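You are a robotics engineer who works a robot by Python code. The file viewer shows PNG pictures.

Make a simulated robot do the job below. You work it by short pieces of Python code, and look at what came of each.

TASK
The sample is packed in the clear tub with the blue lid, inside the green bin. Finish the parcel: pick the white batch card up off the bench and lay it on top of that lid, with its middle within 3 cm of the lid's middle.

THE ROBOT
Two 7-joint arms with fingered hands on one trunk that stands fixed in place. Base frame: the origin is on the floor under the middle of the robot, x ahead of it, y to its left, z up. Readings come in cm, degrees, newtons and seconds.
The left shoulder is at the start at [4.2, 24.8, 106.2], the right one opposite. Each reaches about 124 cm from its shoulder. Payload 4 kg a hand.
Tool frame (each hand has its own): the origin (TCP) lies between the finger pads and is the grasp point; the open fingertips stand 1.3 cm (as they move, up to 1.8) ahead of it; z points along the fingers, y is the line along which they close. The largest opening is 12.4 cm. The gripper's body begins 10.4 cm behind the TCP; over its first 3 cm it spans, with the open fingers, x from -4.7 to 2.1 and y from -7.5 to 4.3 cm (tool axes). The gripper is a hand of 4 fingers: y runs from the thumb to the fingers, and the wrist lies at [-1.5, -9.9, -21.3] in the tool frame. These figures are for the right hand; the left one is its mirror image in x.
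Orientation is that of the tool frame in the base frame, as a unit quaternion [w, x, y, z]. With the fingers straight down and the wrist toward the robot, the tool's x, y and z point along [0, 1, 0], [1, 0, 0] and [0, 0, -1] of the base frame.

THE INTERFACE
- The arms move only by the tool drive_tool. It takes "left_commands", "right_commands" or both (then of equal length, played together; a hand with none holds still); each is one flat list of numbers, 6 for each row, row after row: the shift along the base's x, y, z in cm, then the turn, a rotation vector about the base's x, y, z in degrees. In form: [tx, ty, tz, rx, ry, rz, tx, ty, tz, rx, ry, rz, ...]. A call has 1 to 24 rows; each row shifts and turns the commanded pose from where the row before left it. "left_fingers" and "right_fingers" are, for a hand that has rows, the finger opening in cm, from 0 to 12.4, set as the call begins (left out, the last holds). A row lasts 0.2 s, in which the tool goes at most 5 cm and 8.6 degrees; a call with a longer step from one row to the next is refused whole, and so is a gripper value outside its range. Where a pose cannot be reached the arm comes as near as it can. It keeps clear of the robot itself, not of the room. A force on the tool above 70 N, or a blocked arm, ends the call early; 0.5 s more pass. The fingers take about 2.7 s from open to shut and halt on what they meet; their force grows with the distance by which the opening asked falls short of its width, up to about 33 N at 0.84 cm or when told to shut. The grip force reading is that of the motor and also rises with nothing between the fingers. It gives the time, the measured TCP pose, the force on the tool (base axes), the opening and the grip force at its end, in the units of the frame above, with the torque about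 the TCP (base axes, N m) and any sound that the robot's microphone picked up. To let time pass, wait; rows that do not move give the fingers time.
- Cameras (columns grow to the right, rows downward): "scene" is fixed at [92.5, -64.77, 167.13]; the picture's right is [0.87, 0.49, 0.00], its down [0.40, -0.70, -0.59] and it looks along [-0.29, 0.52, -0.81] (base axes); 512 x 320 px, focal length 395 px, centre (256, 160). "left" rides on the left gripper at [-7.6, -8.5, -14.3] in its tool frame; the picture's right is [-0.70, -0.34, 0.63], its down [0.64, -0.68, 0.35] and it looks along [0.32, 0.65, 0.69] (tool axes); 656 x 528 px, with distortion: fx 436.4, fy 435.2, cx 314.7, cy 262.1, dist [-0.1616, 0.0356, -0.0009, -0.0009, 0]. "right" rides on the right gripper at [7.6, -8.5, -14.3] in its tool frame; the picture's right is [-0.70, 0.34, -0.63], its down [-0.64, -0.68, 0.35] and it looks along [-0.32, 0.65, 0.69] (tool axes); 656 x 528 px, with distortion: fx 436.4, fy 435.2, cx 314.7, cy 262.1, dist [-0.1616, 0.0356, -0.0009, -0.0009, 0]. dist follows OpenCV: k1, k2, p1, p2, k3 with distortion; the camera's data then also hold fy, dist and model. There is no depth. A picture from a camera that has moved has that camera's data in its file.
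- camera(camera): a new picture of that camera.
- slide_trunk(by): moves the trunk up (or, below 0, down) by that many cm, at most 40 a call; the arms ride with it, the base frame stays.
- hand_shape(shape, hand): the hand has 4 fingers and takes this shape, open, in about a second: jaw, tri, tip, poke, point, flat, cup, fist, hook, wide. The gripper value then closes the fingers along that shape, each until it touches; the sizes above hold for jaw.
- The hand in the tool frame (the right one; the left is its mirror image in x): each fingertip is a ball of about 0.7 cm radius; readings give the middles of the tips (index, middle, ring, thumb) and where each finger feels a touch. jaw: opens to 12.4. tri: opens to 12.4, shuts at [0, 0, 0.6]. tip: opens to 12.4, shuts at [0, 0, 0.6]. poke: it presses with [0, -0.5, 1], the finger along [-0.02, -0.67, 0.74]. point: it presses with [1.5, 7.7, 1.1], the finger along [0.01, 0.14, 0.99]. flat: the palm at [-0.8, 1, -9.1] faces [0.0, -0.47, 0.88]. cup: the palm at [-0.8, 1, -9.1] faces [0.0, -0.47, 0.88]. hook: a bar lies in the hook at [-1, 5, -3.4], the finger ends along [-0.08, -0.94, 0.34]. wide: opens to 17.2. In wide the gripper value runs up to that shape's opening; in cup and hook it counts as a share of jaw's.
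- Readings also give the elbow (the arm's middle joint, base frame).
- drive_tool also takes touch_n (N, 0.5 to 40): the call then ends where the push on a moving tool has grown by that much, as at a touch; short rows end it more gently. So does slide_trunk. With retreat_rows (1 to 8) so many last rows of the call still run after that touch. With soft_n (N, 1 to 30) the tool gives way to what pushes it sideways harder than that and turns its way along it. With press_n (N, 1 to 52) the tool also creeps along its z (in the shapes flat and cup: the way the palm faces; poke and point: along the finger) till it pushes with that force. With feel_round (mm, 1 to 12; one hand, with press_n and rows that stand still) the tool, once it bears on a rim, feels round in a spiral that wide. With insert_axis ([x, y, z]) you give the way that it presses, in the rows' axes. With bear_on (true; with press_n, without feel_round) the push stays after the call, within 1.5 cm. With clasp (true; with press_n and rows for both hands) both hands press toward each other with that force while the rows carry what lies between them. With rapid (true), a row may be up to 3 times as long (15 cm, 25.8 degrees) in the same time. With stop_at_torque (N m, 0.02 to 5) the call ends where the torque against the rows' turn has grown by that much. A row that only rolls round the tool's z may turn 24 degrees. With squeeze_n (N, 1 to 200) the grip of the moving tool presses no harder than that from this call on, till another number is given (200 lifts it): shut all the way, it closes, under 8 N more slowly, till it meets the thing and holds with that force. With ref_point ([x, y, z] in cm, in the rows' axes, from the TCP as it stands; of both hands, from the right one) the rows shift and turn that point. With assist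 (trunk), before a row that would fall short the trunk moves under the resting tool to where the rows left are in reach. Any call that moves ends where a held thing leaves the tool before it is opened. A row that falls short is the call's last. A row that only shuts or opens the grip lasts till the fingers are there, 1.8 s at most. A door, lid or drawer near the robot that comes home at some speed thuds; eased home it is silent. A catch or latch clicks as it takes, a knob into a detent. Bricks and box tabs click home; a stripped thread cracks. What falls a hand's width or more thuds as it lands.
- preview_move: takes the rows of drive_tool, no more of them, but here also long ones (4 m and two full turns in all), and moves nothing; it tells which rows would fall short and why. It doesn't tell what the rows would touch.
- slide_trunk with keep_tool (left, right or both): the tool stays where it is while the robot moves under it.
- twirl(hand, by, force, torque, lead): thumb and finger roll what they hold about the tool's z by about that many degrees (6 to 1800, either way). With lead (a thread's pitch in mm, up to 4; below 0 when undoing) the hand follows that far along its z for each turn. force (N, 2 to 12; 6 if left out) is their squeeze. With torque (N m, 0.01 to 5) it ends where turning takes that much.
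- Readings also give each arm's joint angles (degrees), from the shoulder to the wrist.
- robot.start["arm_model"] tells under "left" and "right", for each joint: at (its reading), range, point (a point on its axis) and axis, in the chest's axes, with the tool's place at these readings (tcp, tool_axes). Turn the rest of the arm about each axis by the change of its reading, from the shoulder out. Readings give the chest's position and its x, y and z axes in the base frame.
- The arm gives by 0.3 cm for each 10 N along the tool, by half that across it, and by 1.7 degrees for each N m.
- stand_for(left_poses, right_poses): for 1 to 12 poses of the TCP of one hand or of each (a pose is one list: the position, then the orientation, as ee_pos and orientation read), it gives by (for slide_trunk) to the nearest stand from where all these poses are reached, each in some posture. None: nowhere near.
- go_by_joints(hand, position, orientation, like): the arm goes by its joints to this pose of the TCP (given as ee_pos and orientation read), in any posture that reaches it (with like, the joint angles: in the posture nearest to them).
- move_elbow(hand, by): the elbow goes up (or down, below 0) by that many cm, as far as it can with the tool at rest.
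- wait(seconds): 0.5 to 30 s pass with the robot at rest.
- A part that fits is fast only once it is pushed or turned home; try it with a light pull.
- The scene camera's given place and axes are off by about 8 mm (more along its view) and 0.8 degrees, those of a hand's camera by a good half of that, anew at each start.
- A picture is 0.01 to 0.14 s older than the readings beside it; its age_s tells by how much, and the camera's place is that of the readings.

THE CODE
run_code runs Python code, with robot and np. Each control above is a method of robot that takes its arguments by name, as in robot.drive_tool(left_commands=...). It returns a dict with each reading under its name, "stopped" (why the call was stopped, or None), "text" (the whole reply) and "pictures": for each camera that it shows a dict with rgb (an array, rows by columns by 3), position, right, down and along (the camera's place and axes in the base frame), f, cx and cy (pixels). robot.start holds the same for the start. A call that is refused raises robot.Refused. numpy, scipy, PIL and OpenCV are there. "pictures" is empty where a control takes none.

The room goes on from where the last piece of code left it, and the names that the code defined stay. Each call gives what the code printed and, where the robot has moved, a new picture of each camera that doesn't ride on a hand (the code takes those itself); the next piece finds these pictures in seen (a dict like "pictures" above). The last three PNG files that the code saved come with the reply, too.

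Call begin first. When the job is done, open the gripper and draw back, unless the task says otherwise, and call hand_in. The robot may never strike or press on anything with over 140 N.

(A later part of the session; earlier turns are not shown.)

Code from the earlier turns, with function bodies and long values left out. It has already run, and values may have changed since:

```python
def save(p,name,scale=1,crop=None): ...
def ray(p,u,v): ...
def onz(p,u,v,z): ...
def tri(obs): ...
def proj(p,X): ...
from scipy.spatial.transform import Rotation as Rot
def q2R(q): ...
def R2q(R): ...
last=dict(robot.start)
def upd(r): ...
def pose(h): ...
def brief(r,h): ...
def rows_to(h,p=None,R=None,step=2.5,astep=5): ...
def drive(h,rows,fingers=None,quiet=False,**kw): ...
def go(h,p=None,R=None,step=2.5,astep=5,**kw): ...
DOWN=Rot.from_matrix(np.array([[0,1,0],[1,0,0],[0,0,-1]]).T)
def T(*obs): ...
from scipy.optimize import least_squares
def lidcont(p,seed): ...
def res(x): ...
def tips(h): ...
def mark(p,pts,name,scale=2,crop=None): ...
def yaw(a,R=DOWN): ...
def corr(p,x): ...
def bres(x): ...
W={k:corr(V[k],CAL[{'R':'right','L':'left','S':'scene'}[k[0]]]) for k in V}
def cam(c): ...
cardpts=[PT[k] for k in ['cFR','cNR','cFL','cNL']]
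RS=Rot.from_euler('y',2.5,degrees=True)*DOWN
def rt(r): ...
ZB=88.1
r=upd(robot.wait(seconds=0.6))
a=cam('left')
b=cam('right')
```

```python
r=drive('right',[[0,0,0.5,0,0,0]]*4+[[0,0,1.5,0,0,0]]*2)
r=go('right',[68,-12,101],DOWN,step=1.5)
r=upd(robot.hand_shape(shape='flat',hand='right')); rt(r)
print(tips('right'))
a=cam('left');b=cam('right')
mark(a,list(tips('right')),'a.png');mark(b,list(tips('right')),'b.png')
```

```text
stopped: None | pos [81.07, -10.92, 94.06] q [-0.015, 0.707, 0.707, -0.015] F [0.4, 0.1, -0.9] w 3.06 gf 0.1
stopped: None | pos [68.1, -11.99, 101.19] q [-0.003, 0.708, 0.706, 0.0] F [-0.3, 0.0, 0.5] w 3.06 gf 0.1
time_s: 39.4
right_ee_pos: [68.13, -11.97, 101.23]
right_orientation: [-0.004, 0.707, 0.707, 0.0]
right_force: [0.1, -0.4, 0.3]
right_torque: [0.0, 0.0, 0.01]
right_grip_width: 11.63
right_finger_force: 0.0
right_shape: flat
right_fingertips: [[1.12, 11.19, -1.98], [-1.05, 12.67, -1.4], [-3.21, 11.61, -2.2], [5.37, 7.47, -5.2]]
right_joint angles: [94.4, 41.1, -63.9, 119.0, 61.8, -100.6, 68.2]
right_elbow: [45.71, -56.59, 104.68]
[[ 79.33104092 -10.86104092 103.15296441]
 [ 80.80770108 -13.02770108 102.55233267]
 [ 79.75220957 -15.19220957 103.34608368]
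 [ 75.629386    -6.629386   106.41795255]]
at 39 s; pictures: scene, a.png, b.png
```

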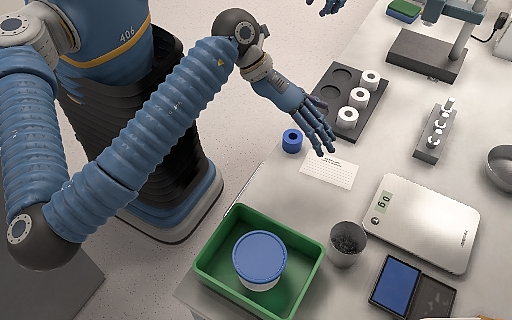

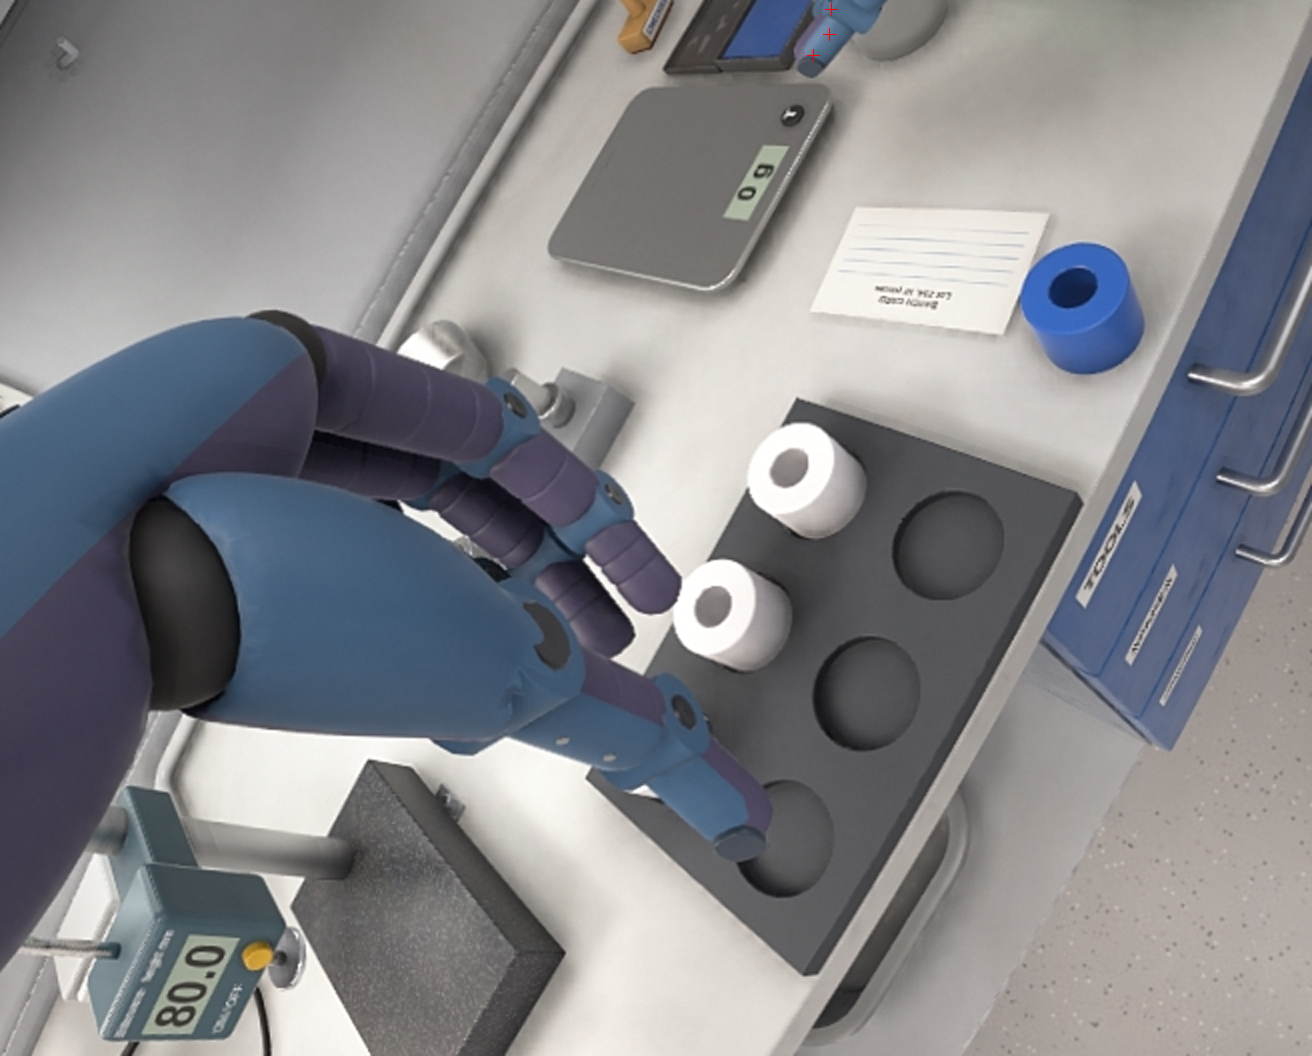

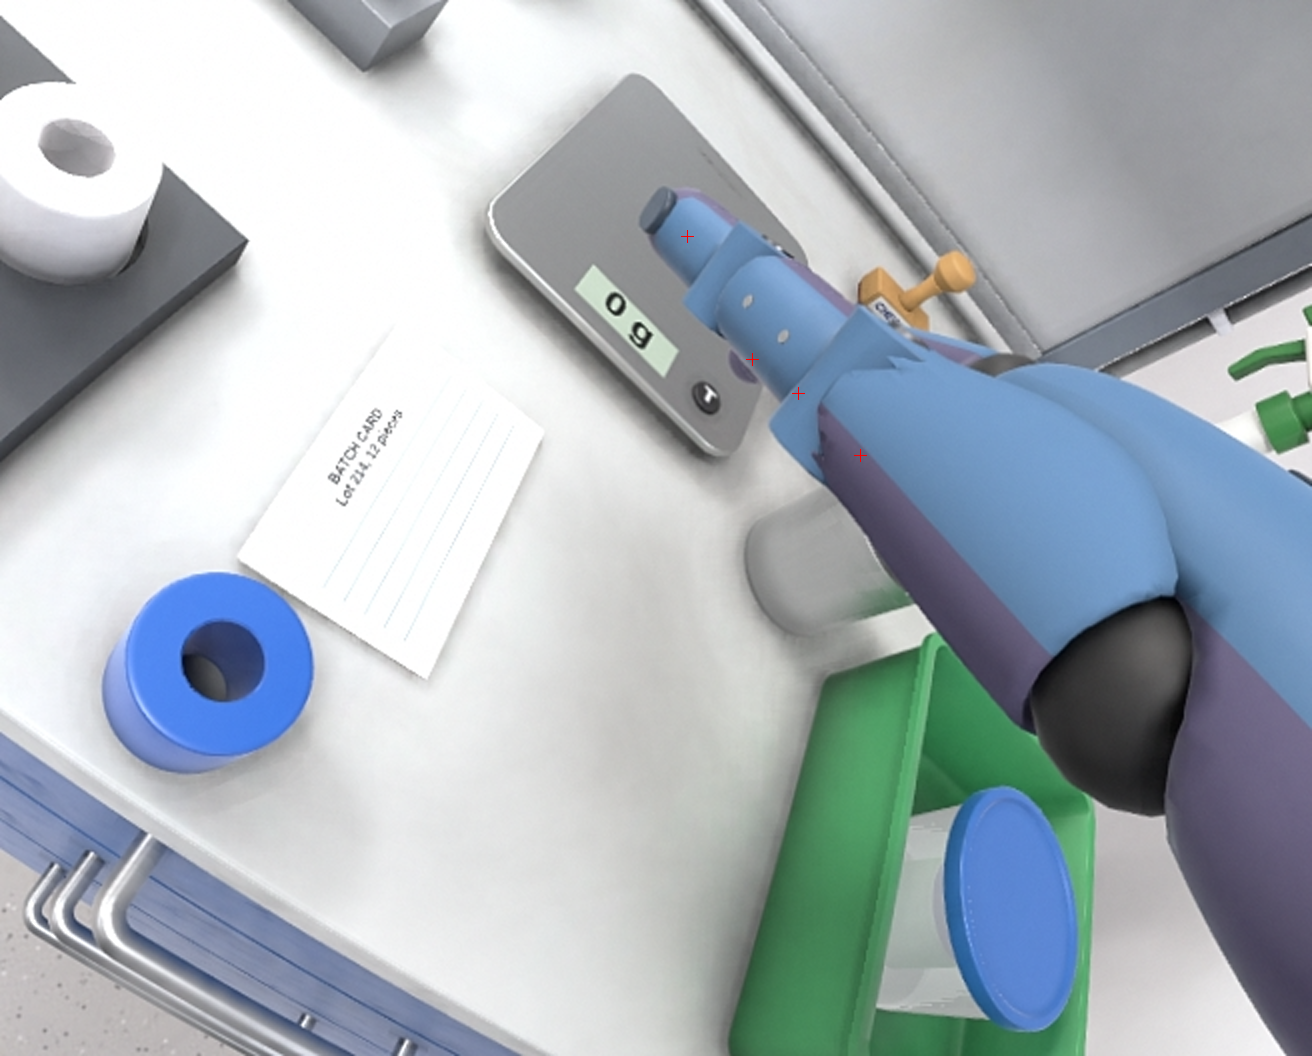

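```python
cardpts=[onz(a,u/2,v/2,ZB) for u,v in [(855,207),(1050,213),(810,311),(1003,335)]]
print(np.round(cardpts,2)); cc=np.mean(cardpts,0); print(cc)
RF=Rot.from_euler('x',18,degrees=True)*DOWN
ft=np.array(last['right_fingertips']); mid=(ft[1]+ft[2])/2
print(RF.apply(ft))
tgt=np.array([cc[0]+2.0,cc[1]+0.3,ZB+0.7+4])
r=go('right',tgt-RF.apply(mid),RF,step=1.2,astep=3)
r=go('right',tgt-RF.apply(mid)-[0,0,2.5],RF,step=0.6,touch_n=3)
print(tips('right'))
a=cam('left');b=cam('right')
mark(a,list(tips('right')),'a.png',3,(300,0,656,260));mark(b,list(tips('right')),'b.png')
```

```text
[[ 86.55 -10.92  88.1 ]
 [ 73.74 -12.24  88.1 ]
 [ 85.69  -3.33  88.1 ]
 [ 72.95  -4.63  88.1 ]]
[79.73227881 -7.77931031 88.1       ]
[[11.19        0.45332965  2.22919094]
 [12.67       -1.43123313  1.00701128]
 [11.61       -3.7327288   1.10037978]
 [ 7.47        3.50028512  6.60491514]]
stopped: None | pos [69.5, -5.06, 91.65] q [-0.109, 0.7, 0.697, 0.11] F [0.5, 0.0, -0.3] w 11.63 gf 0.0
stopped: None | pos [69.65, -4.87, 89.13] q [-0.108, 0.697, 0.7, 0.113] F [-0.1, 0.0, -0.5] w 11.63 gf 0.0
[[81.40563066 -4.45577084 92.20225683]
 [82.7228121  -6.47759232 90.7768548 ]
 [81.85171105 -8.78118493 90.53864473]
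 [77.44081308 -2.07379926 95.7771041 ]]
at 43 s; pictures: scene, a.png, b.png
```

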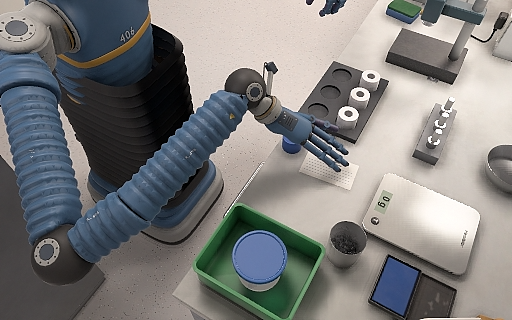

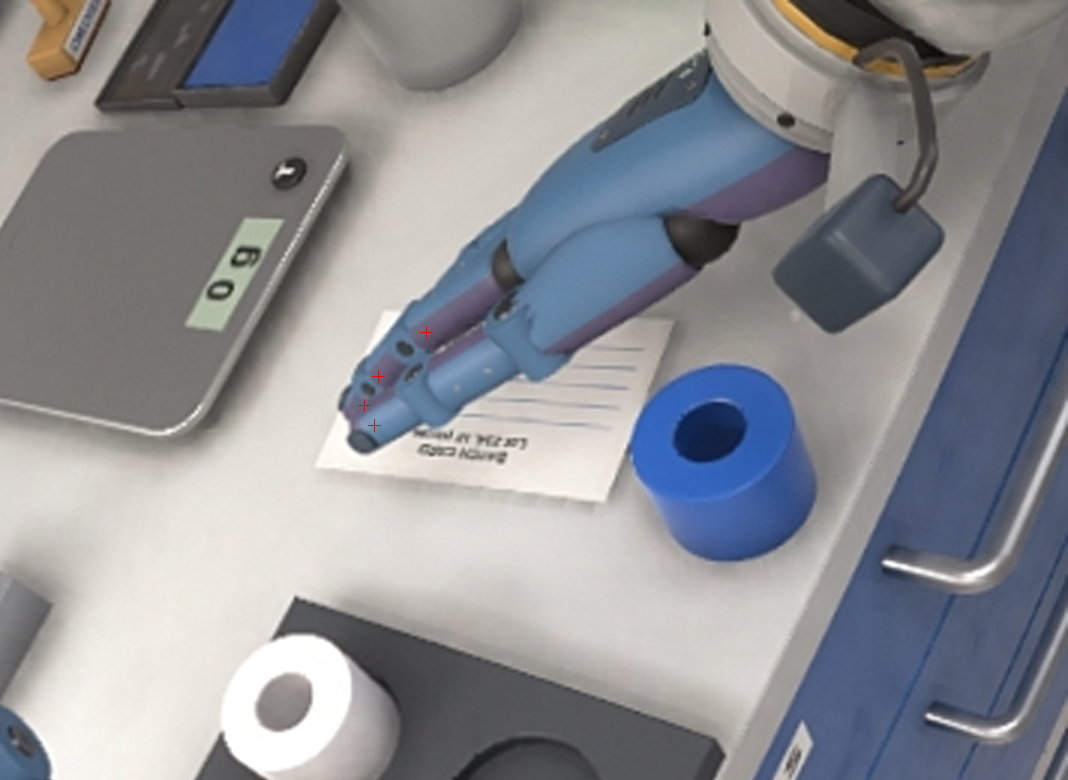

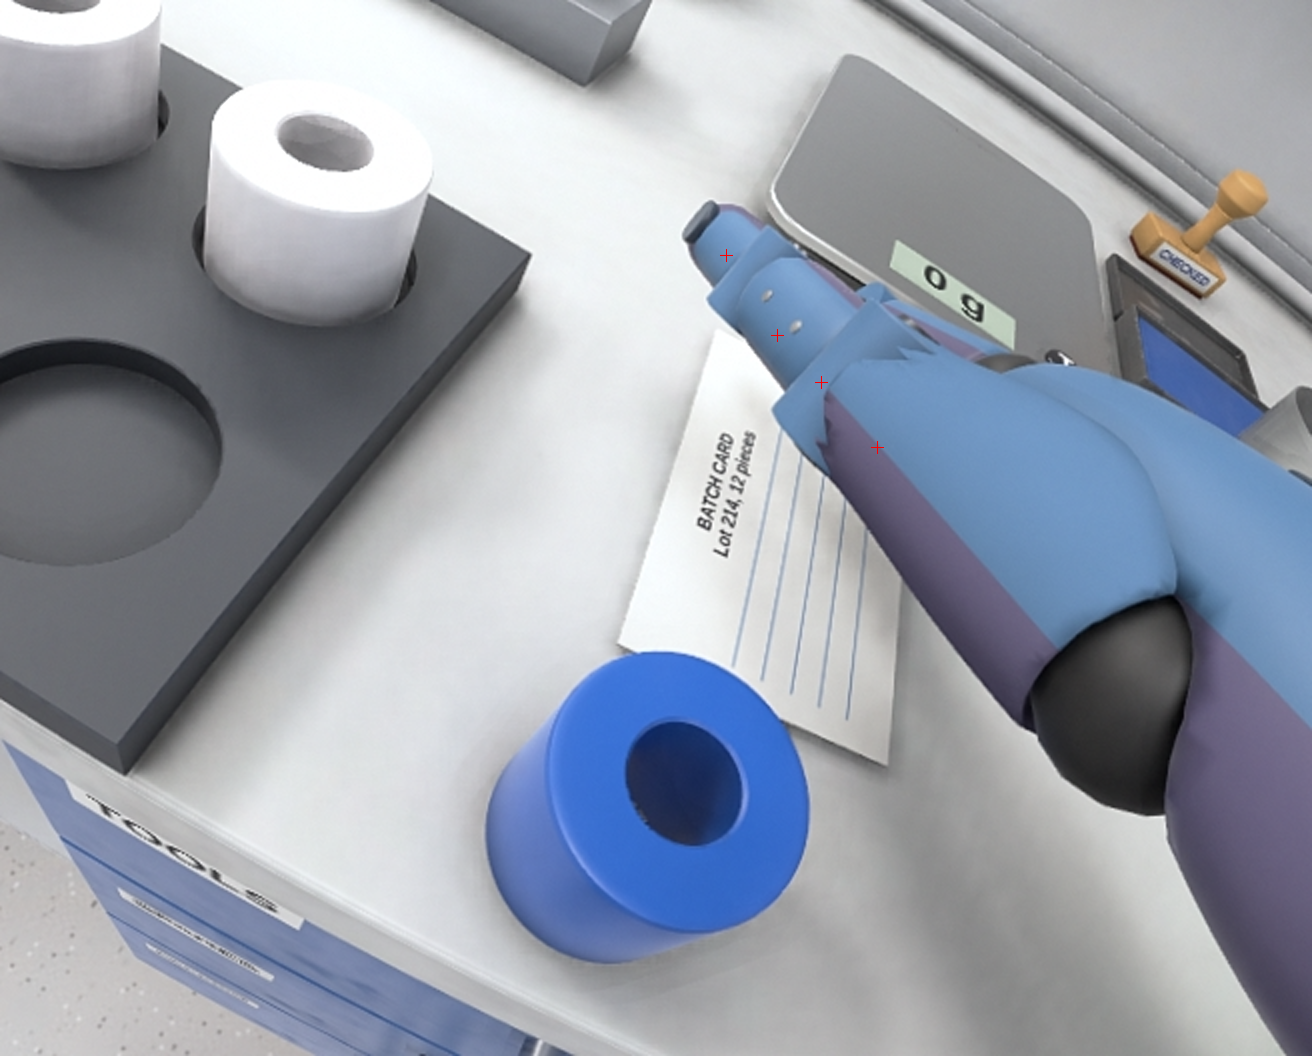

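```python
RF=Rot.from_euler('x',13,degrees=True)*DOWN
ft=np.array(last['right_fingertips']); mid=(ft[1]+ft[2])/2
tgt=np.array([cc[0]+2.0,cc[1]+0.3,ZB+0.7+1.2])
r=go('right',tgt-RF.apply(mid),RF,step=0.5,astep=1.5,touch_n=3); print(tips('right'))
r=drive('right',[[0,0,-0.12,0,0,0]]*18,touch_n=2.5)
r=upd(robot.wait(seconds=0.6)); rt(r); print(tips('right'))
```

```text
stopped: None | pos [69.07, -4.77, 88.22] q [-0.084, 0.703, 0.702, 0.08] F [0.5, 1.0, -0.3] w 11.63 gf 0.0
[[80.86727004 -4.15969058 91.09352432]
 [82.15833012 -6.29651398 89.82008426]
 [81.27636159 -8.60795128 89.78149505]
 [76.95899009 -1.47743646 94.51462951]]
stopped: stopped in row 13 (right hand): the force on the tool changed by as much as was asked; the commanded pose now lies on the row's line, as far along as the tool got | pos [69.21, -4.9, 87.03] q [-0.08, 0.701, 0.704, 0.083] F [0.0, -0.7, 0.4] w 11.63 gf 0.2
time_s: 48.1
right_ee_pos: [69.21, -4.9, 87.04]
right_orientation: [-0.079, 0.702, 0.703, 0.084]
right_force: [0.1, -1.4, 2.1]
right_mean force: [0.28, -0.02, 1.35]
right_torque: [-0.02, -0.19, 0.01]
right_grip_width: 11.63
right_finger_force: 0.0
right_shape: flat
right_fingertips: [[1.28, 11.78, -2.72], [-1.04, 13.1, -2.04], [-3.32, 12.1, -2.53], [4.67, 7.85, -5.41]]
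right_touch: [-, [-1.2, 13.09, -1.46], [-3.47, 12.08, -1.83], -]
right_joint angles: [80.4, 39.5, -66.3, 120.5, 49.7, -85.7, 77.4]
right_elbow: [44.84, -55.18, 94.22]
[[80.96819424 -4.26979236 90.06537709]
 [82.29797345 -6.37170517 88.88180208]
 [81.29969813 -8.70391919 88.8296083 ]
 [77.01231986 -1.58802761 93.43172463]]
at 48 s; pictures: scene
```

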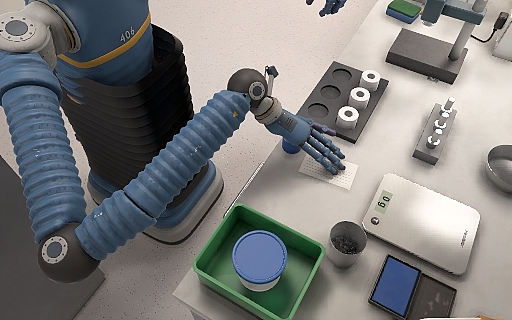

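```python
r=drive('right',[[0,0,0,0,0,0]]*5,press_n=4,insert_axis=[0,0,-1]); print(r.get('right_touch'),r.get('right_mean force'))
r=drive('right',[[0,-0.3,0,0,0,0]]*10+[[0]*6]*3,press_n=4,insert_axis=[0,0,-1]); print(r.get('right_touch'),r.get('right_mean force'))
print(tips('right'))
a=cam('left');b=cam('right')
mark(a,list(tips('right'))+cardpts,'a.png',3,(300,0,656,260));mark(b,list(tips('right'))+cardpts,'b.png')
```

```text
stopped: None | pos [69.18, -4.8, 86.88] q [-0.078, 0.702, 0.703, 0.084] F [-0.6, 1.1, 5.0] w 11.63 gf 0.1
[None, [-1.18, 13.06, -1.51], [-3.5, 12.25, -2.05], None] [-0.18, -0.06, 2.54]
stopped: None | pos [69.19, -7.76, 87.03] q [-0.077, 0.699, 0.706, 0.085] F [0.6, 0.0, 4.7] w 11.63 gf 0.0
[None, [-1.23, 12.97, -1.47], [-3.37, 12.08, -2.02], None] [0.09, 1.07, 4.07]
[[ 80.92694108  -7.03221167  90.11540729]
 [ 82.23023563  -9.15771759  88.90286949]
 [ 81.32009581 -11.43883306  88.863402  ]
 [ 76.93247826  -4.37718437  93.4572925 ]]
at 53 s; pictures: scene, a.png, b.png
```

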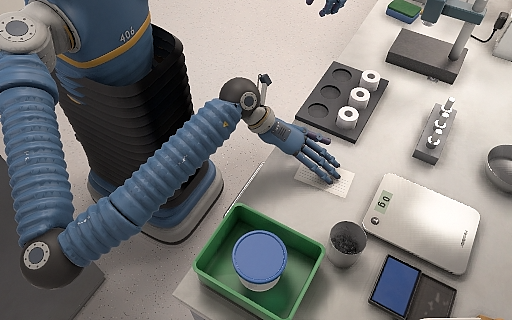

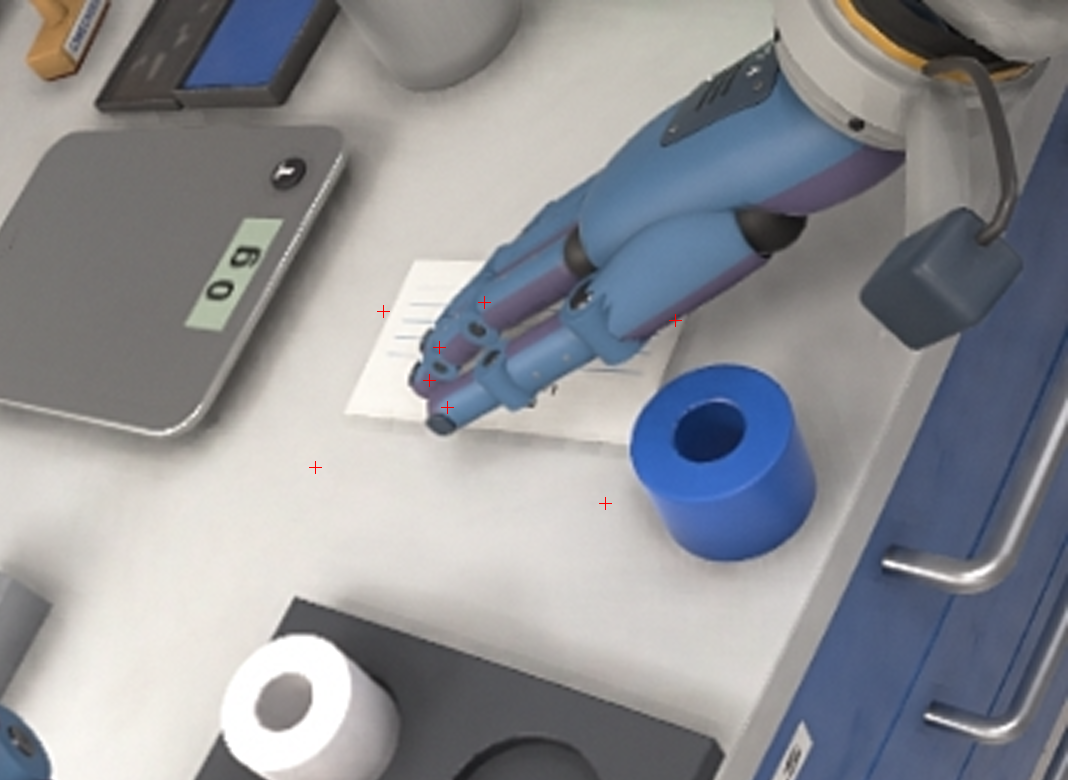

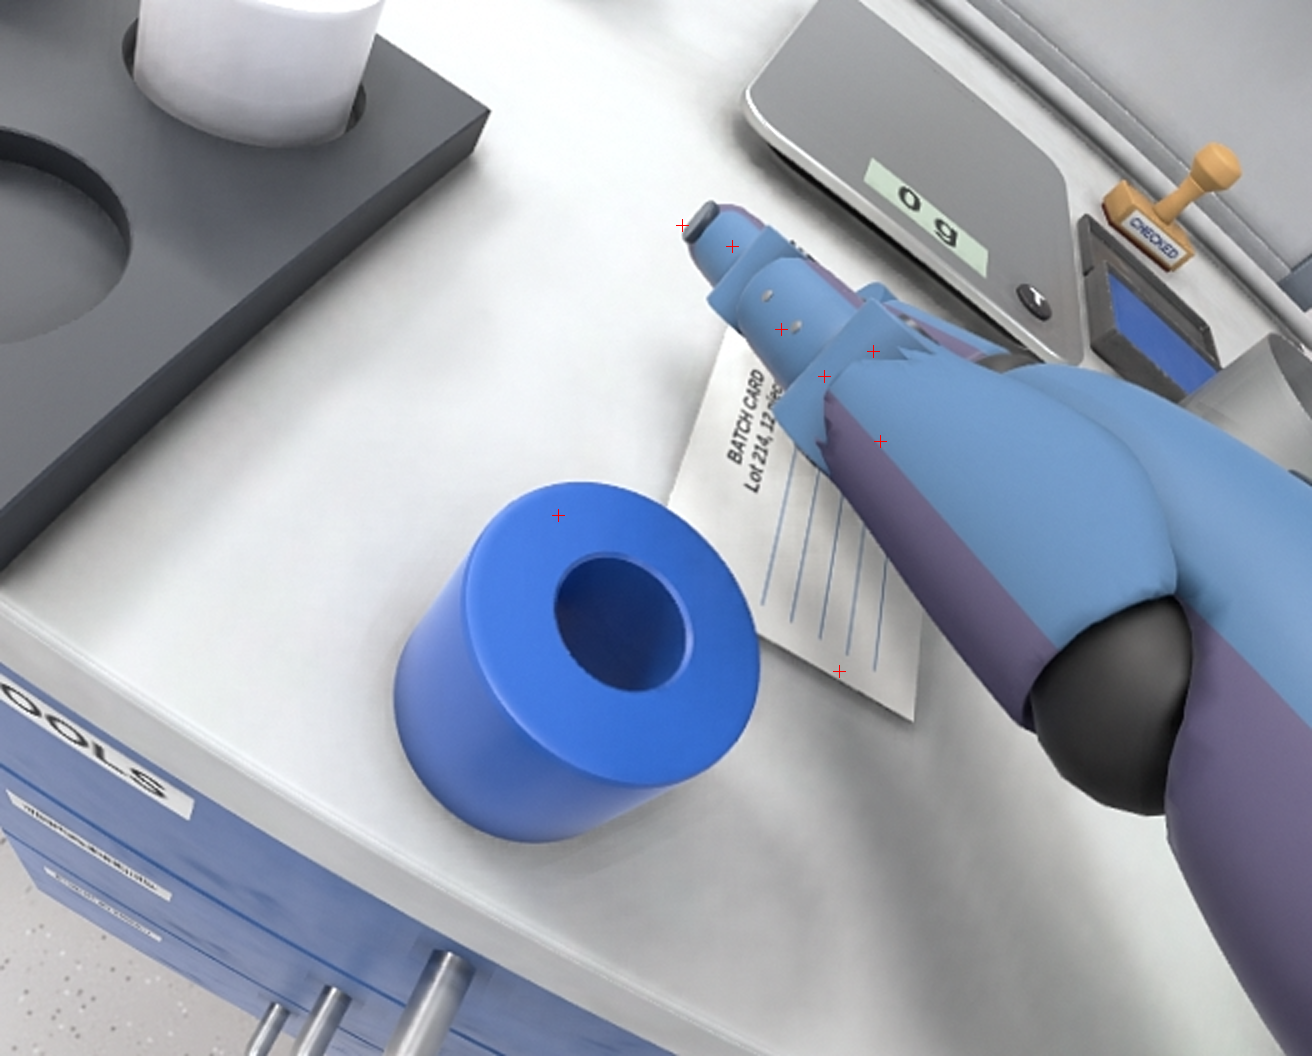

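```python
PK=dict(press_n=4,insert_axis=[0,0,-1])
r=drive('right',[[0,-0.4,0,0,0,0]]*12+[[-0.4,-0.25,0,0,0,0]]*12,**PK); print(r.get('right_touch'))
r=drive('right',[[-0.4,0,0,0,0,0]]*8+[[0]*6]*2,**PK); print(r.get('right_touch'))
print(tips('right'))
a=cam('left');b=cam('right')
mark(a,list(tips('right'))+cardpts,'a.png',3,(300,0,656,260));mark(b,list(tips('right'))+cardpts,'b.png')
```

```text
stopped: None | pos [64.39, -15.69, 87.01] q [-0.078, 0.699, 0.705, 0.085] F [0.6, 0.2, 4.5] w 11.63 gf 0.1
[None, [-1.22, 13.08, -1.41], [-3.43, 12.03, -2.0], None]
stopped: None | pos [61.24, -15.71, 86.95] q [-0.076, 0.701, 0.704, 0.086] F [1.0, -0.2, 4.1] w 11.63 gf 0.0
[None, [-1.14, 12.96, -1.45], [-3.58, 12.03, -2.01], None]
[[ 72.97436173 -15.05209796  90.06080694]
 [ 74.22758337 -17.07888841  88.8342035 ]
 [ 73.32209314 -19.53634596  88.955817  ]
 [ 68.98853284 -12.37351113  93.3941897 ]]
at 60 s; pictures: scene, a.png, b.png
```

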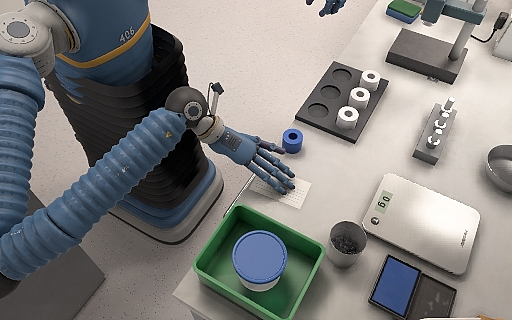

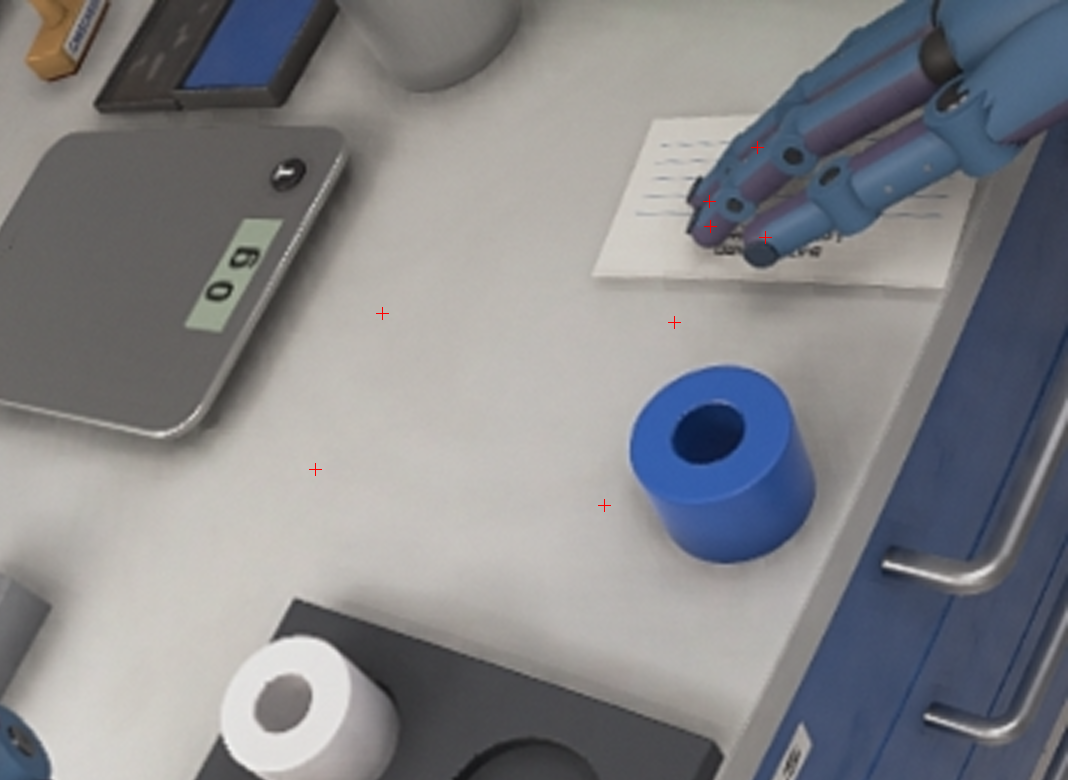

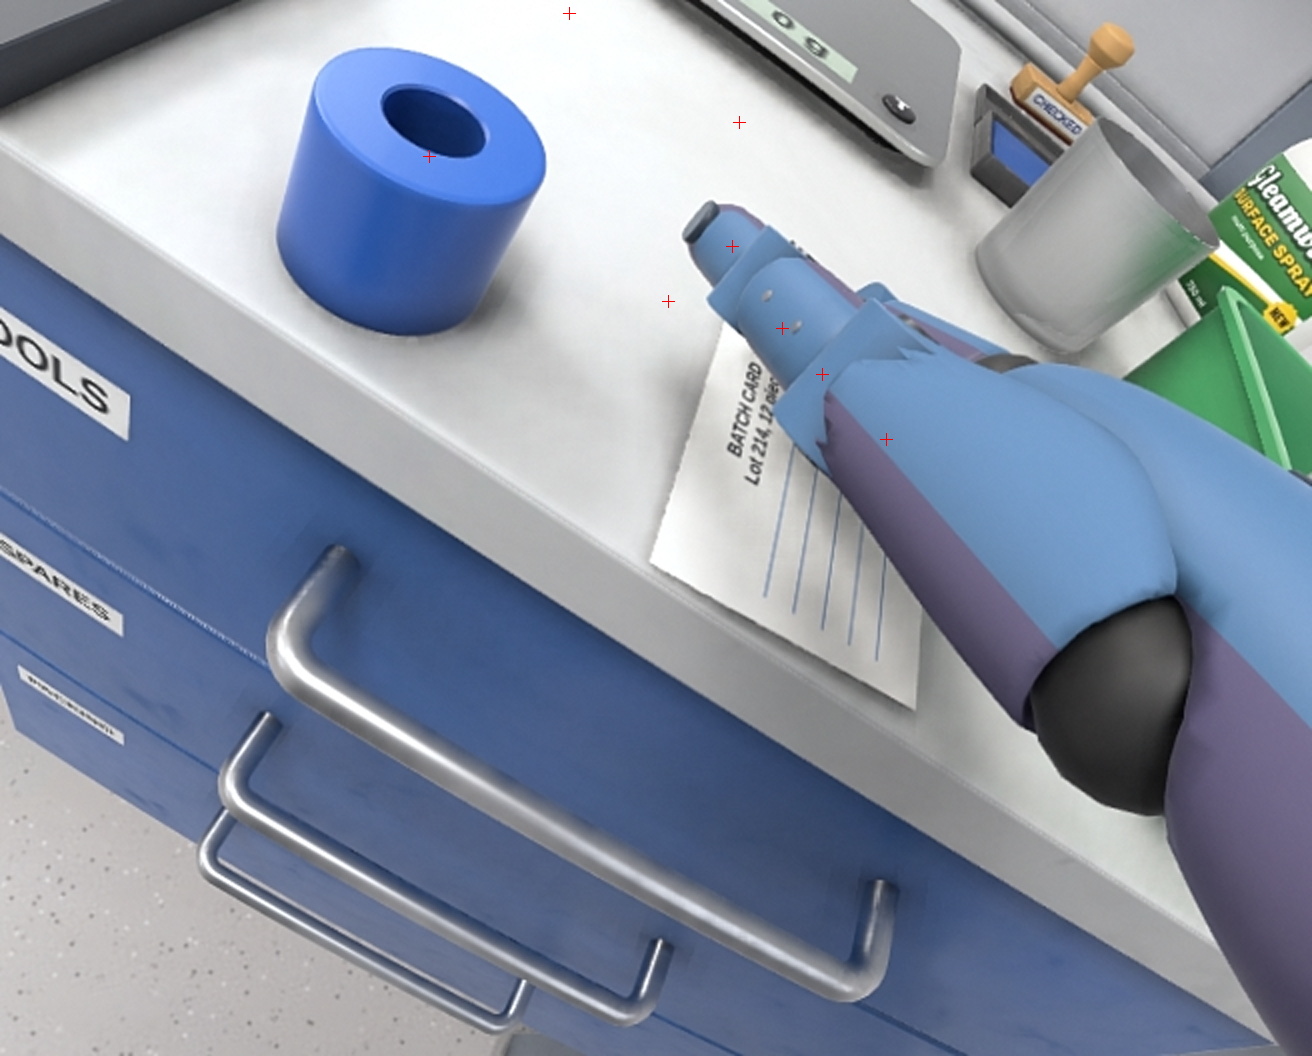

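```python
print(onz(b,649/2,562/2,ZB),onz(b,916/2,710/2,ZB),onz(a,300+592/3,276/3,ZB),onz(a,300+654/3,119/3,ZB))
r=drive('right',[[-0.3,0,0,0,0,0]]*14+[[0]*6]*2,**PK); print(r.get('right_touch'))
r=drive('right',[[0,0,0.2,0,0,0]]*4+[[0,0,1,0,0,0]]*5)
a=cam('left');b=cam('right')
mark(a,list(tips('right')),'a.png',3,(300,0,656,260));mark(b,list(tips('right')),'b.png')
```

```text
[ 65.26681981 -14.85725336  88.1       ] [ 66.03215526 -22.57769623  88.1       ] [ 77.8365912 -13.743336   88.1      ] [ 78.58219454 -21.37779948  88.1       ]
stopped: None | pos [57.04, -15.78, 86.96] q [-0.078, 0.701, 0.704, 0.084] F [0.7, -1.0, 4.3] w 11.63 gf 0.1
[None, [-1.21, 13.1, -1.54], [-3.48, 12.14, -2.04], None]
stopped: None | pos [56.92, -15.6, 92.55] q [-0.083, 0.703, 0.702, 0.078] F [0.0, -0.2, -1.0] w 11.63 gf 0.1
at 67 s; pictures: scene, a.png, b.png
```

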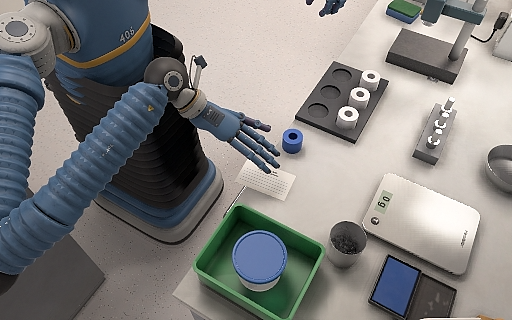

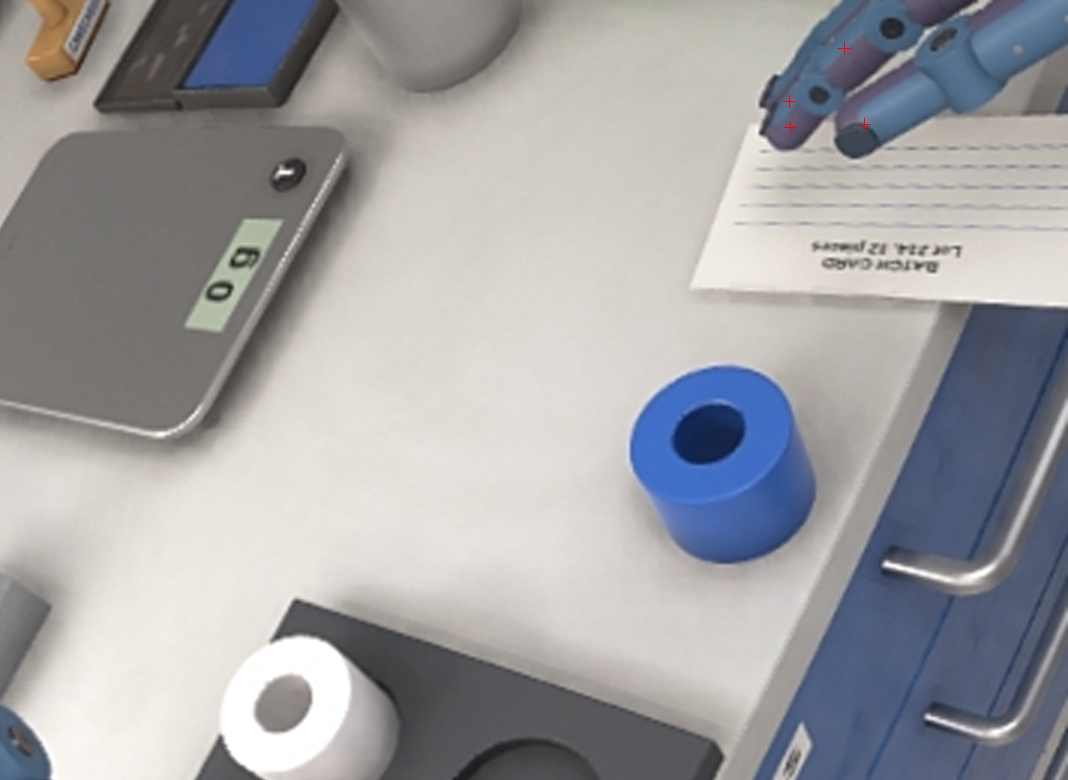

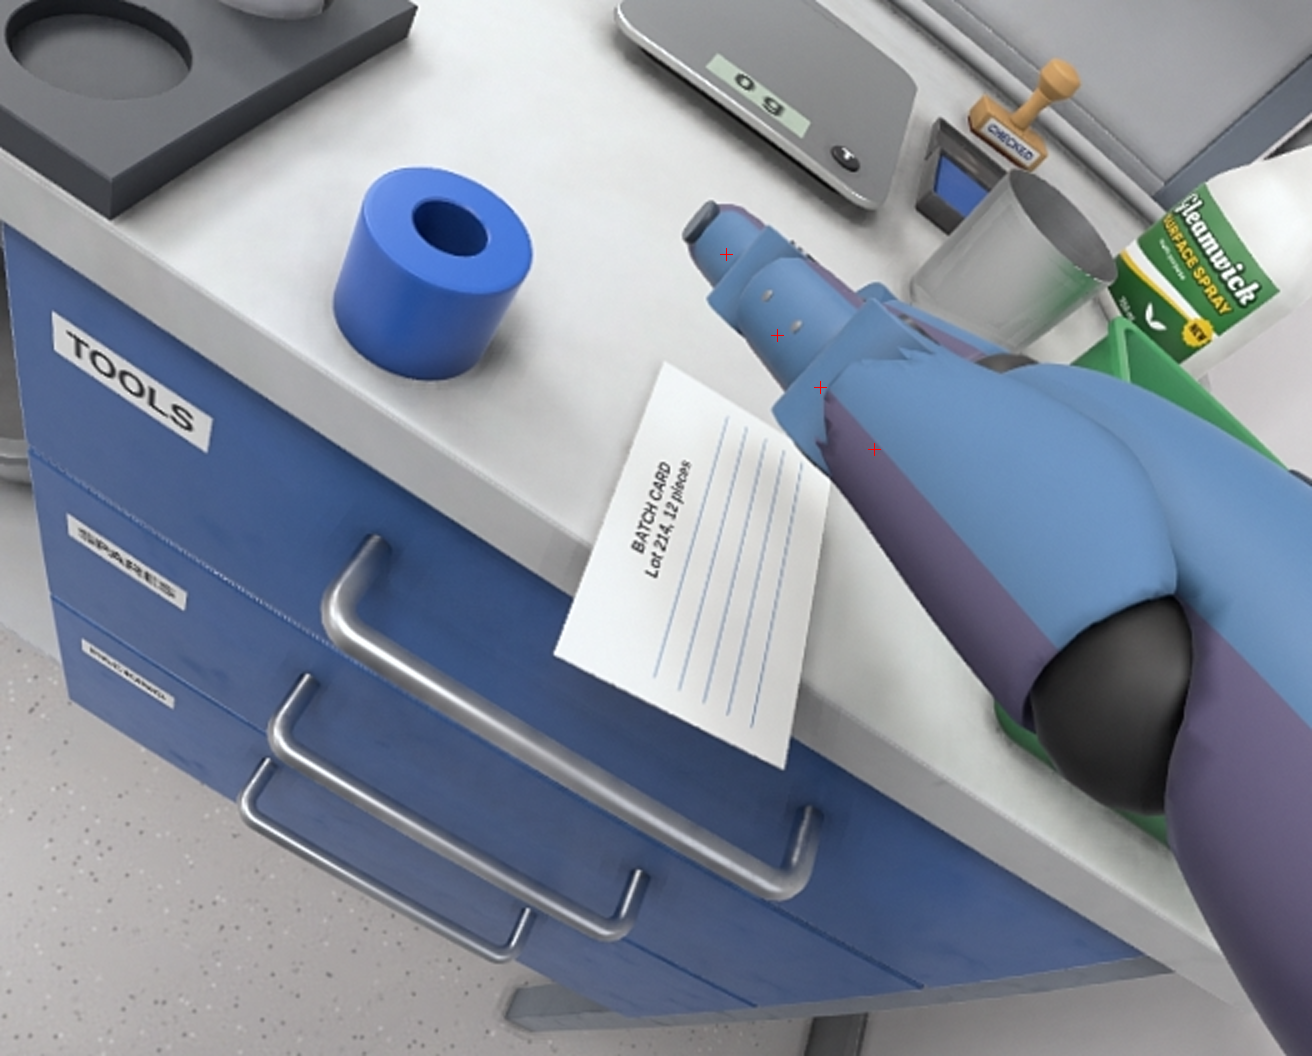

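```python
NL,NR,FL=onz(b,554/2,654/2,ZB),onz(b,783/2,770/2,ZB),onz(b,664/2,361/2,ZB)
print(NL,NR,FL,onz(a,300+691/3,288/3,ZB),onz(a,300+748/3,124/3,ZB))
def HOR(psi,pitch=0): return Rot.from_euler('z',psi,degrees=True)*Rot.from_euler('y',-90+pitch,degrees=True)*DOWN
def prev(h,wps):
    p,R=pose(h);rows=[]
    for p1,R1 in wps:
        rows+=list(np.array(p1)-p)+list((R1*R.inv()).as_rotvec(degrees=True));p,R=np.array(p1,float),R1
    r=robot.preview_move(**{h+'_commands':[float(x) for x in rows]});print(r['text'])
for psi in (6,25):
    print('psi',psi)
    prev('right',[([58,-22,104],DOWN),([58,-22,102],HOR(psi,45)),([56,-20,98],HOR(psi)),([56,-19.3,88.1],HOR(psi)),([62,-18.6,88.1],HOR(psi)),([62,-18.6,102],HOR(psi)),([71,-38,102],HOR(psi,15)),([71,-38,96],HOR(psi,50))])
    print(robot.stand_for(right_poses=[[62,-18.6,88.1]+R2q(HOR(psi)),[56,-19.3,88.1]+R2q(HOR(psi)),[71,-38,100]+R2q(HOR(psi,15))])['text'])
```

```text
[ 61.25400823 -14.84868349  88.1       ] [ 61.97696665 -22.51332497  88.1       ] [ 74.1482253  -13.59567031  88.1       ] [ 73.71559727 -13.71872062  88.1       ] [ 74.59668529 -21.28702165  88.1       ]
psi 6
right hand would fall short: row 2, 3, 4, 5, 6, 7 (row 2: joint 4 at its end (1 is at the shoulder); short by 1.0 cm and 21.0 degrees; another posture of the arm reaches the last pose; with assist the robot looks for a place from which the rows are in reach)
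right fingertips at the last pose, as now bent (base frame): [[78.2, -36.1, 105.7], [79.8, -38.2, 105.9], [78.9, -40.5, 105.7], [73.0, -33.1, 105.2]]
by: 0.0
psi 25
right hand would fall short: row 2, 3, 4, 5, 6, 7 (row 2: joint 4 at its end (1 is at the shoulder); short by 0.8 cm and 20.0 degrees; another posture of the arm reaches the last pose; with assist the robot looks for a place from which the rows are in reach)
right fingertips at the last pose, as now bent (base frame): [[77.2, -33.9, 105.7], [79.4, -35.4, 105.9], [79.3, -37.8, 105.7], [71.3, -32.7, 105.2]]
by: 0.0
at 67 s; pictures: scene
```

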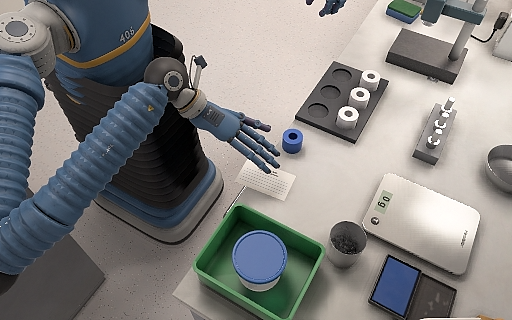

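```python
print('skirting',onz(W['R0'],505/1.5,215/1.5,0),onz(W['R0'],180/1.5,785/1.5,0),onz(W['R1'],315/2,1050/2,0))
print('mat',onz(W['S0'],105,278,0),onz(W['S0'],72,318,0))
AM=robot.start['arm_model']
def fk(h,q,cp=None,ca=None):
    m=AM[h];cp=np.array(last['chest position'] if cp is None else cp);ca=np.array(last['chest axes'] if ca is None else ca).T
    R=np.eye(3);t=np.zeros(3);pts=[]
    for i in range(7):
        p=np.array(m['point'][i]);ax=np.array(m['axis'][i]);ax=ax/np.linalg.norm(ax)
        pts.append(cp+ca@(R@p+t))
        Ri=Rot.from_rotvec(ax*np.radians(q[i]-m['at'][i])).as_matrix()
        t=t+R@(p-Ri@p);R=R@Ri
    return cp+ca@(R@np.array(m['tcp'])+t),Rot.from_matrix(ca@R@np.array(m['tool_axes']).T),np.array(pts)
p_,R_,pts=fk('right',last['right_joint angles']);print(p_,R2q(R_),last['right_ee_pos'],last['right_orientation'],last['right_joint angles']);print(pts.round(1))
def ik(h,p,R,q0,cp=None,ca=None,w=0.01):
    rg=np.array(AM[h]['range'],float)
    def f(q):
        a,b,_=fk(h,q,cp,ca);return np.r_[a-p,(b*R.inv()).as_rotvec(degrees=True)*.5,w*(q-q0)]
    s=least_squares(f,np.clip(q0,rg[:,0]+1,rg[:,1]-1),bounds=(rg[:,0],rg[:,1]));return s.x,np.linalg.norm(s.fun[:6])
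rng=np.random.default_rng(0)
for psi in (6,30):
  print(psi)
  for i in range(14):
    rg=np.array(AM['right']['range']);q0=rng.uniform(rg[:,0],rg[:,1])
    q,e=ik('right',np.array([62,-18.6,88.1]),HOR(psi),q0,w=0.002)
    if e<0.3: print(q.round(0),'elbow',fk('right',q)[2][3].round(0),'wrist',fk('right',q)[2][5].round(0))
```

```text
skirting [ 2.43095609e+02 -8.64401202e+01 -1.42108547e-14] [ 5.38877390e+01 -8.85240458e+01  1.42108547e-14] [ 63.72706741 -87.95871116   0.        ]
mat [  5.48287942 -45.16087743   0.        ] [  5.50825558 -64.24989833   0.        ]
[ 56.49875495 -15.23941756  93.05368535] [np.float64(-0.08039043367893194), np.float64(0.7021980610967653), np.float64(0.7029921514697342), np.float64(0.07910307286579243)] [56.92, -15.6, 92.55] [-0.083, 0.703, 0.702, 0.078] [78.8, 55.0, -56.5, 137.6, 60.7, -89.8, 78.4]
[[  4.2 -15.9 106.2]
 [  4.2 -24.4 106.2]
 [ 12.6 -37.2 103.2]
 [ 35.3 -65.3  97.2]
 [ 41.3 -51.8 102.6]
 [ 46.6 -21.5 113.5]
 [ 49.9 -20.5 109.2]]
6
[ -0.   5.  -6. 134.  43.   4. -40.] elbow [ -0. -29.  54.] wrist [ 41. -22.  78.]
[   0.    9.   -8.  134. -110.   -8.  114.] elbow [  0. -33.  55.] wrist [ 41. -22.  78.]
[ -1.  -3.  -2. 134. -64.   6.  64.] elbow [ -1. -22.  54.] wrist [ 41. -22.  78.]
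[  -1.    0.   -3.  134.  141.   -4. -139.] elbow [ -1. -25.  54.] wrist [ 41. -22.  78.]
[ 34.  55. -59. 134. -81. -65. 106.] elbow [ 20. -66.  78.] wrist [ 41. -22.  78.]
[ 56.  59. -84. 134. -77. -79. 109.] elbow [ 26. -67.  87.] wrist [ 41. -22.  78.]
[  -0.    5.   -6.  134. -134.   -4.  137.] elbow [ -0. -29.  54.] wrist [ 41. -22.  78.]
[  1. -23.  10. 134.  92. -28. -98.] elbow [ 1. -5. 58.] wrist [ 41. -22.  78.]
30
[   4.   30.   -9.  130. -155.  -12. -172.] elbow [  4. -50.  61.] wrist [ 44. -31.  78.]
[   2.   14.    0.  130.  130.  -17. -102.] elbow [  2. -37.  56.] wrist [ 44. -31.  78.]
[  5.  -7.  12. 130. 102. -37. -80.] elbow [  4. -19.  54.] wrist [ 44. -31.  78.]
[  95.   63. -127.  130.   96.   78.  -39.] elbow [ 30. -70. 103.] wrist [ 44. -31.  78.]
[ 36.  64. -58. 130.  86.  51. -39.] elbow [ 18. -70.  85.] wrist [ 44. -31.  78.]
[   4.   30.   -9.  130. -155.  -12. -172.] elbow [  4. -50.  61.] wrist [ 44. -31.  78.]
[ 10. -23.  23. 130.  92. -56. -77.] elbow [ 9. -6. 58.] wrist [ 44. -31.  78.]
[  6.  39. -16. 130.  57.  19. -21.] elbow [  6. -57.  65.] wrist [ 44. -31.  78.]
[  78.   67. -107.  130.  -87.  -69.  140.] elbow [ 26. -71.  97.] wrist [ 44. -31.  78.]
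[-66. 128.  29. 130. 102.  94. -37.] elbow [ 38. -64. 112.] wrist [ 44. -31.  78.]
[ 10. -23.  23. 130. -88.  56. 103.] elbow [ 9. -6. 58.] wrist [ 44. -31.  78.]
at 67 s; pictures: none, as the robot has not moved
```

```python
r=upd(robot.slide_trunk(by=12)); brief(r,'right'); brief(r,'left'); print(r['chest position'],r['chest axes'])
r=go('right',[68,-24,108],DOWN,step=2)
r=upd(robot.hand_shape(shape='tri',hand='right')); rt(r)
prev('right',[([70,-24,106],HOR(10,45)),([68,-24,103],HOR(10)),([57,-20,98],HOR(8)),([56,-19.3,88.1],HOR(6)),([62,-18.6,88.1],HOR(6)),([62,-18.6,102],HOR(6)),([71,-38,102],HOR(6,15)),([71,-38,96],HOR(6,50))])
```

```text
stopped: None | pos [56.99, -15.58, 104.64] q [-0.084, 0.703, 0.702, 0.078] F [-0.3, -0.2, 0.0] w 11.63 gf 0.1
stopped: None | pos [61.94, 16.02, 124.85] q [0.003, 0.844, 0.536, -0.001] F [0.4, 0.8, 1.0] w 4.06 gf 0.0
[-1.51, -0.04, 118.86] [[0.9989, -0.0002, -0.0472], [0.0002, 1.0, 0.0001], [0.0472, -0.0001, 0.9989]]
stopped: None | pos [67.93, -24.04, 107.81] q [0.0, 0.706, 0.709, 0.001] F [-0.1, 1.0, 1.3] w 11.63 gf 0.1
time_s: 72.1
right_ee_pos: [67.89, -24.04, 107.82]
right_orientation: [0.0, 0.706, 0.709, 0.001]
right_force: [-0.1, -0.8, 0.4]
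right_torque: [0.03, -0.04, 0.0]
right_grip_width: 11.81
right_finger_force: 0.0
right_shape: tri
right_fingertips: [[0.86, 6.95, 0.48], [-0.92, 6.99, 0.5], [-2.4, -1.1, -6.05], [0.87, -6.13, 0.42]]
right_joint angles: [68.2, 48.4, -46.2, 119.9, 54.2, -99.3, 53.0]
right_elbow: [36.28, -61.79, 106.21]
every row is in reach
right fingertips at the last pose, as now bent (base frame): [[76.6, -36.5, 100.2], [76.8, -38.3, 100.3], [66.5, -40.9, 100.2], [66.1, -38.0, 91.7]]
at 72 s; pictures: scene
```

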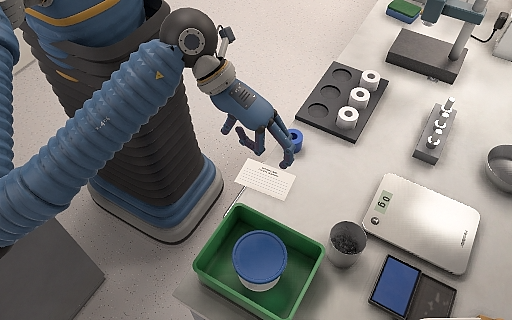

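```python
r=go('right',[70,-24,107],HOR(10,45),step=2,astep=4,fingers=3.0); print(r['right_joint angles'],r['right_elbow'])
r=go('right',[68,-24,104],HOR(10),step=2,astep=4); print(r['right_joint angles'],r['right_elbow'])
r=go('right',[57,-20,99],HOR(6),step=1.5,astep=4); rt(r)
r=go('left',[58,6,112],yaw(-50),step=2); print(r['left_joint angles'],r['left_elbow'])
a=cam('left');b=cam('right')
mark(a,list(tips('right')),'a.png');mark(b,list(tips('right')),'b.png')
```

```text
stopped: None | pos [70.15, -24.16, 107.2] q [0.244, 0.596, 0.706, 0.293] F [1.0, -0.9, 0.2] w 2.94 gf 0.0
[47.5, 59.0, -42.1, 133.2, 11.2, -59.1, 61.6] [24.21, -68.18, 100.43]
stopped: stopped in row 11 (right hand): the arm was blocked (upper arm on something outside); the commanded pose is now the measured one | pos [68.57, -23.95, 104.81] q [0.402, 0.5, 0.597, 0.482] F [-0.9, -0.6, -0.2] w 2.94 gf 0.0
[18.9, 50.0, -28.6, 131.5, -50.7, -38.5, 90.2] [14.68, -63.38, 86.49]
stopped: stopped in row 2 (right hand): the arm was blocked (upper arm on something outside); the commanded pose is now the measured one | pos [68.49, -24.05, 104.97] q [0.405, 0.499, 0.596, 0.482] F [0.1, 0.5, -0.3] w 2.94 gf 0.0
time_s: 79.0
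right_ee_pos: [68.49, -24.05, 104.97]
right_orientation: [0.405, 0.499, 0.596, 0.482]
right_force: [0.1, 0.5, -0.3]
right_torque: [0.0, -0.03, 0.0]
right_grip_width: 2.94
right_finger_force: 0.0
right_shape: tri
right_fingertips: [[0.8, 2.08, 0.44], [-0.87, 2.3, 0.5], [-2.38, -1.01, -6.58], [0.06, -2.16, 0.71]]
right_joint angles: [20.7, 52.1, -31.3, 131.6, -51.8, -40.4, 92.7]
right_elbow: [15.36, -64.78, 87.78]
right joints allow a turn about the tool's z of: [140.0, -80.0]
the right upper arm leant on something, up to 55 N
hardest press of base, trunk or arm so far: 47 N
stops so far: 2
stopped in row 2 (right hand): the arm was blocked (upper arm on something outside); the commanded pose is now the measured one
stopped: None | pos [57.89, 5.68, 112.25] q [0.002, 0.94, 0.342, -0.001] F [-0.1, -0.8, -0.5] w 4.06 gf 0.1
[74.6, 37.2, -48.9, 124.0, 75.4, -90.1, 27.3] [43.95, 53.88, 107.74]
at 81 s; hardest press of base, trunk or arm so far: 47 N; pictures: scene, a.png, b.png
```

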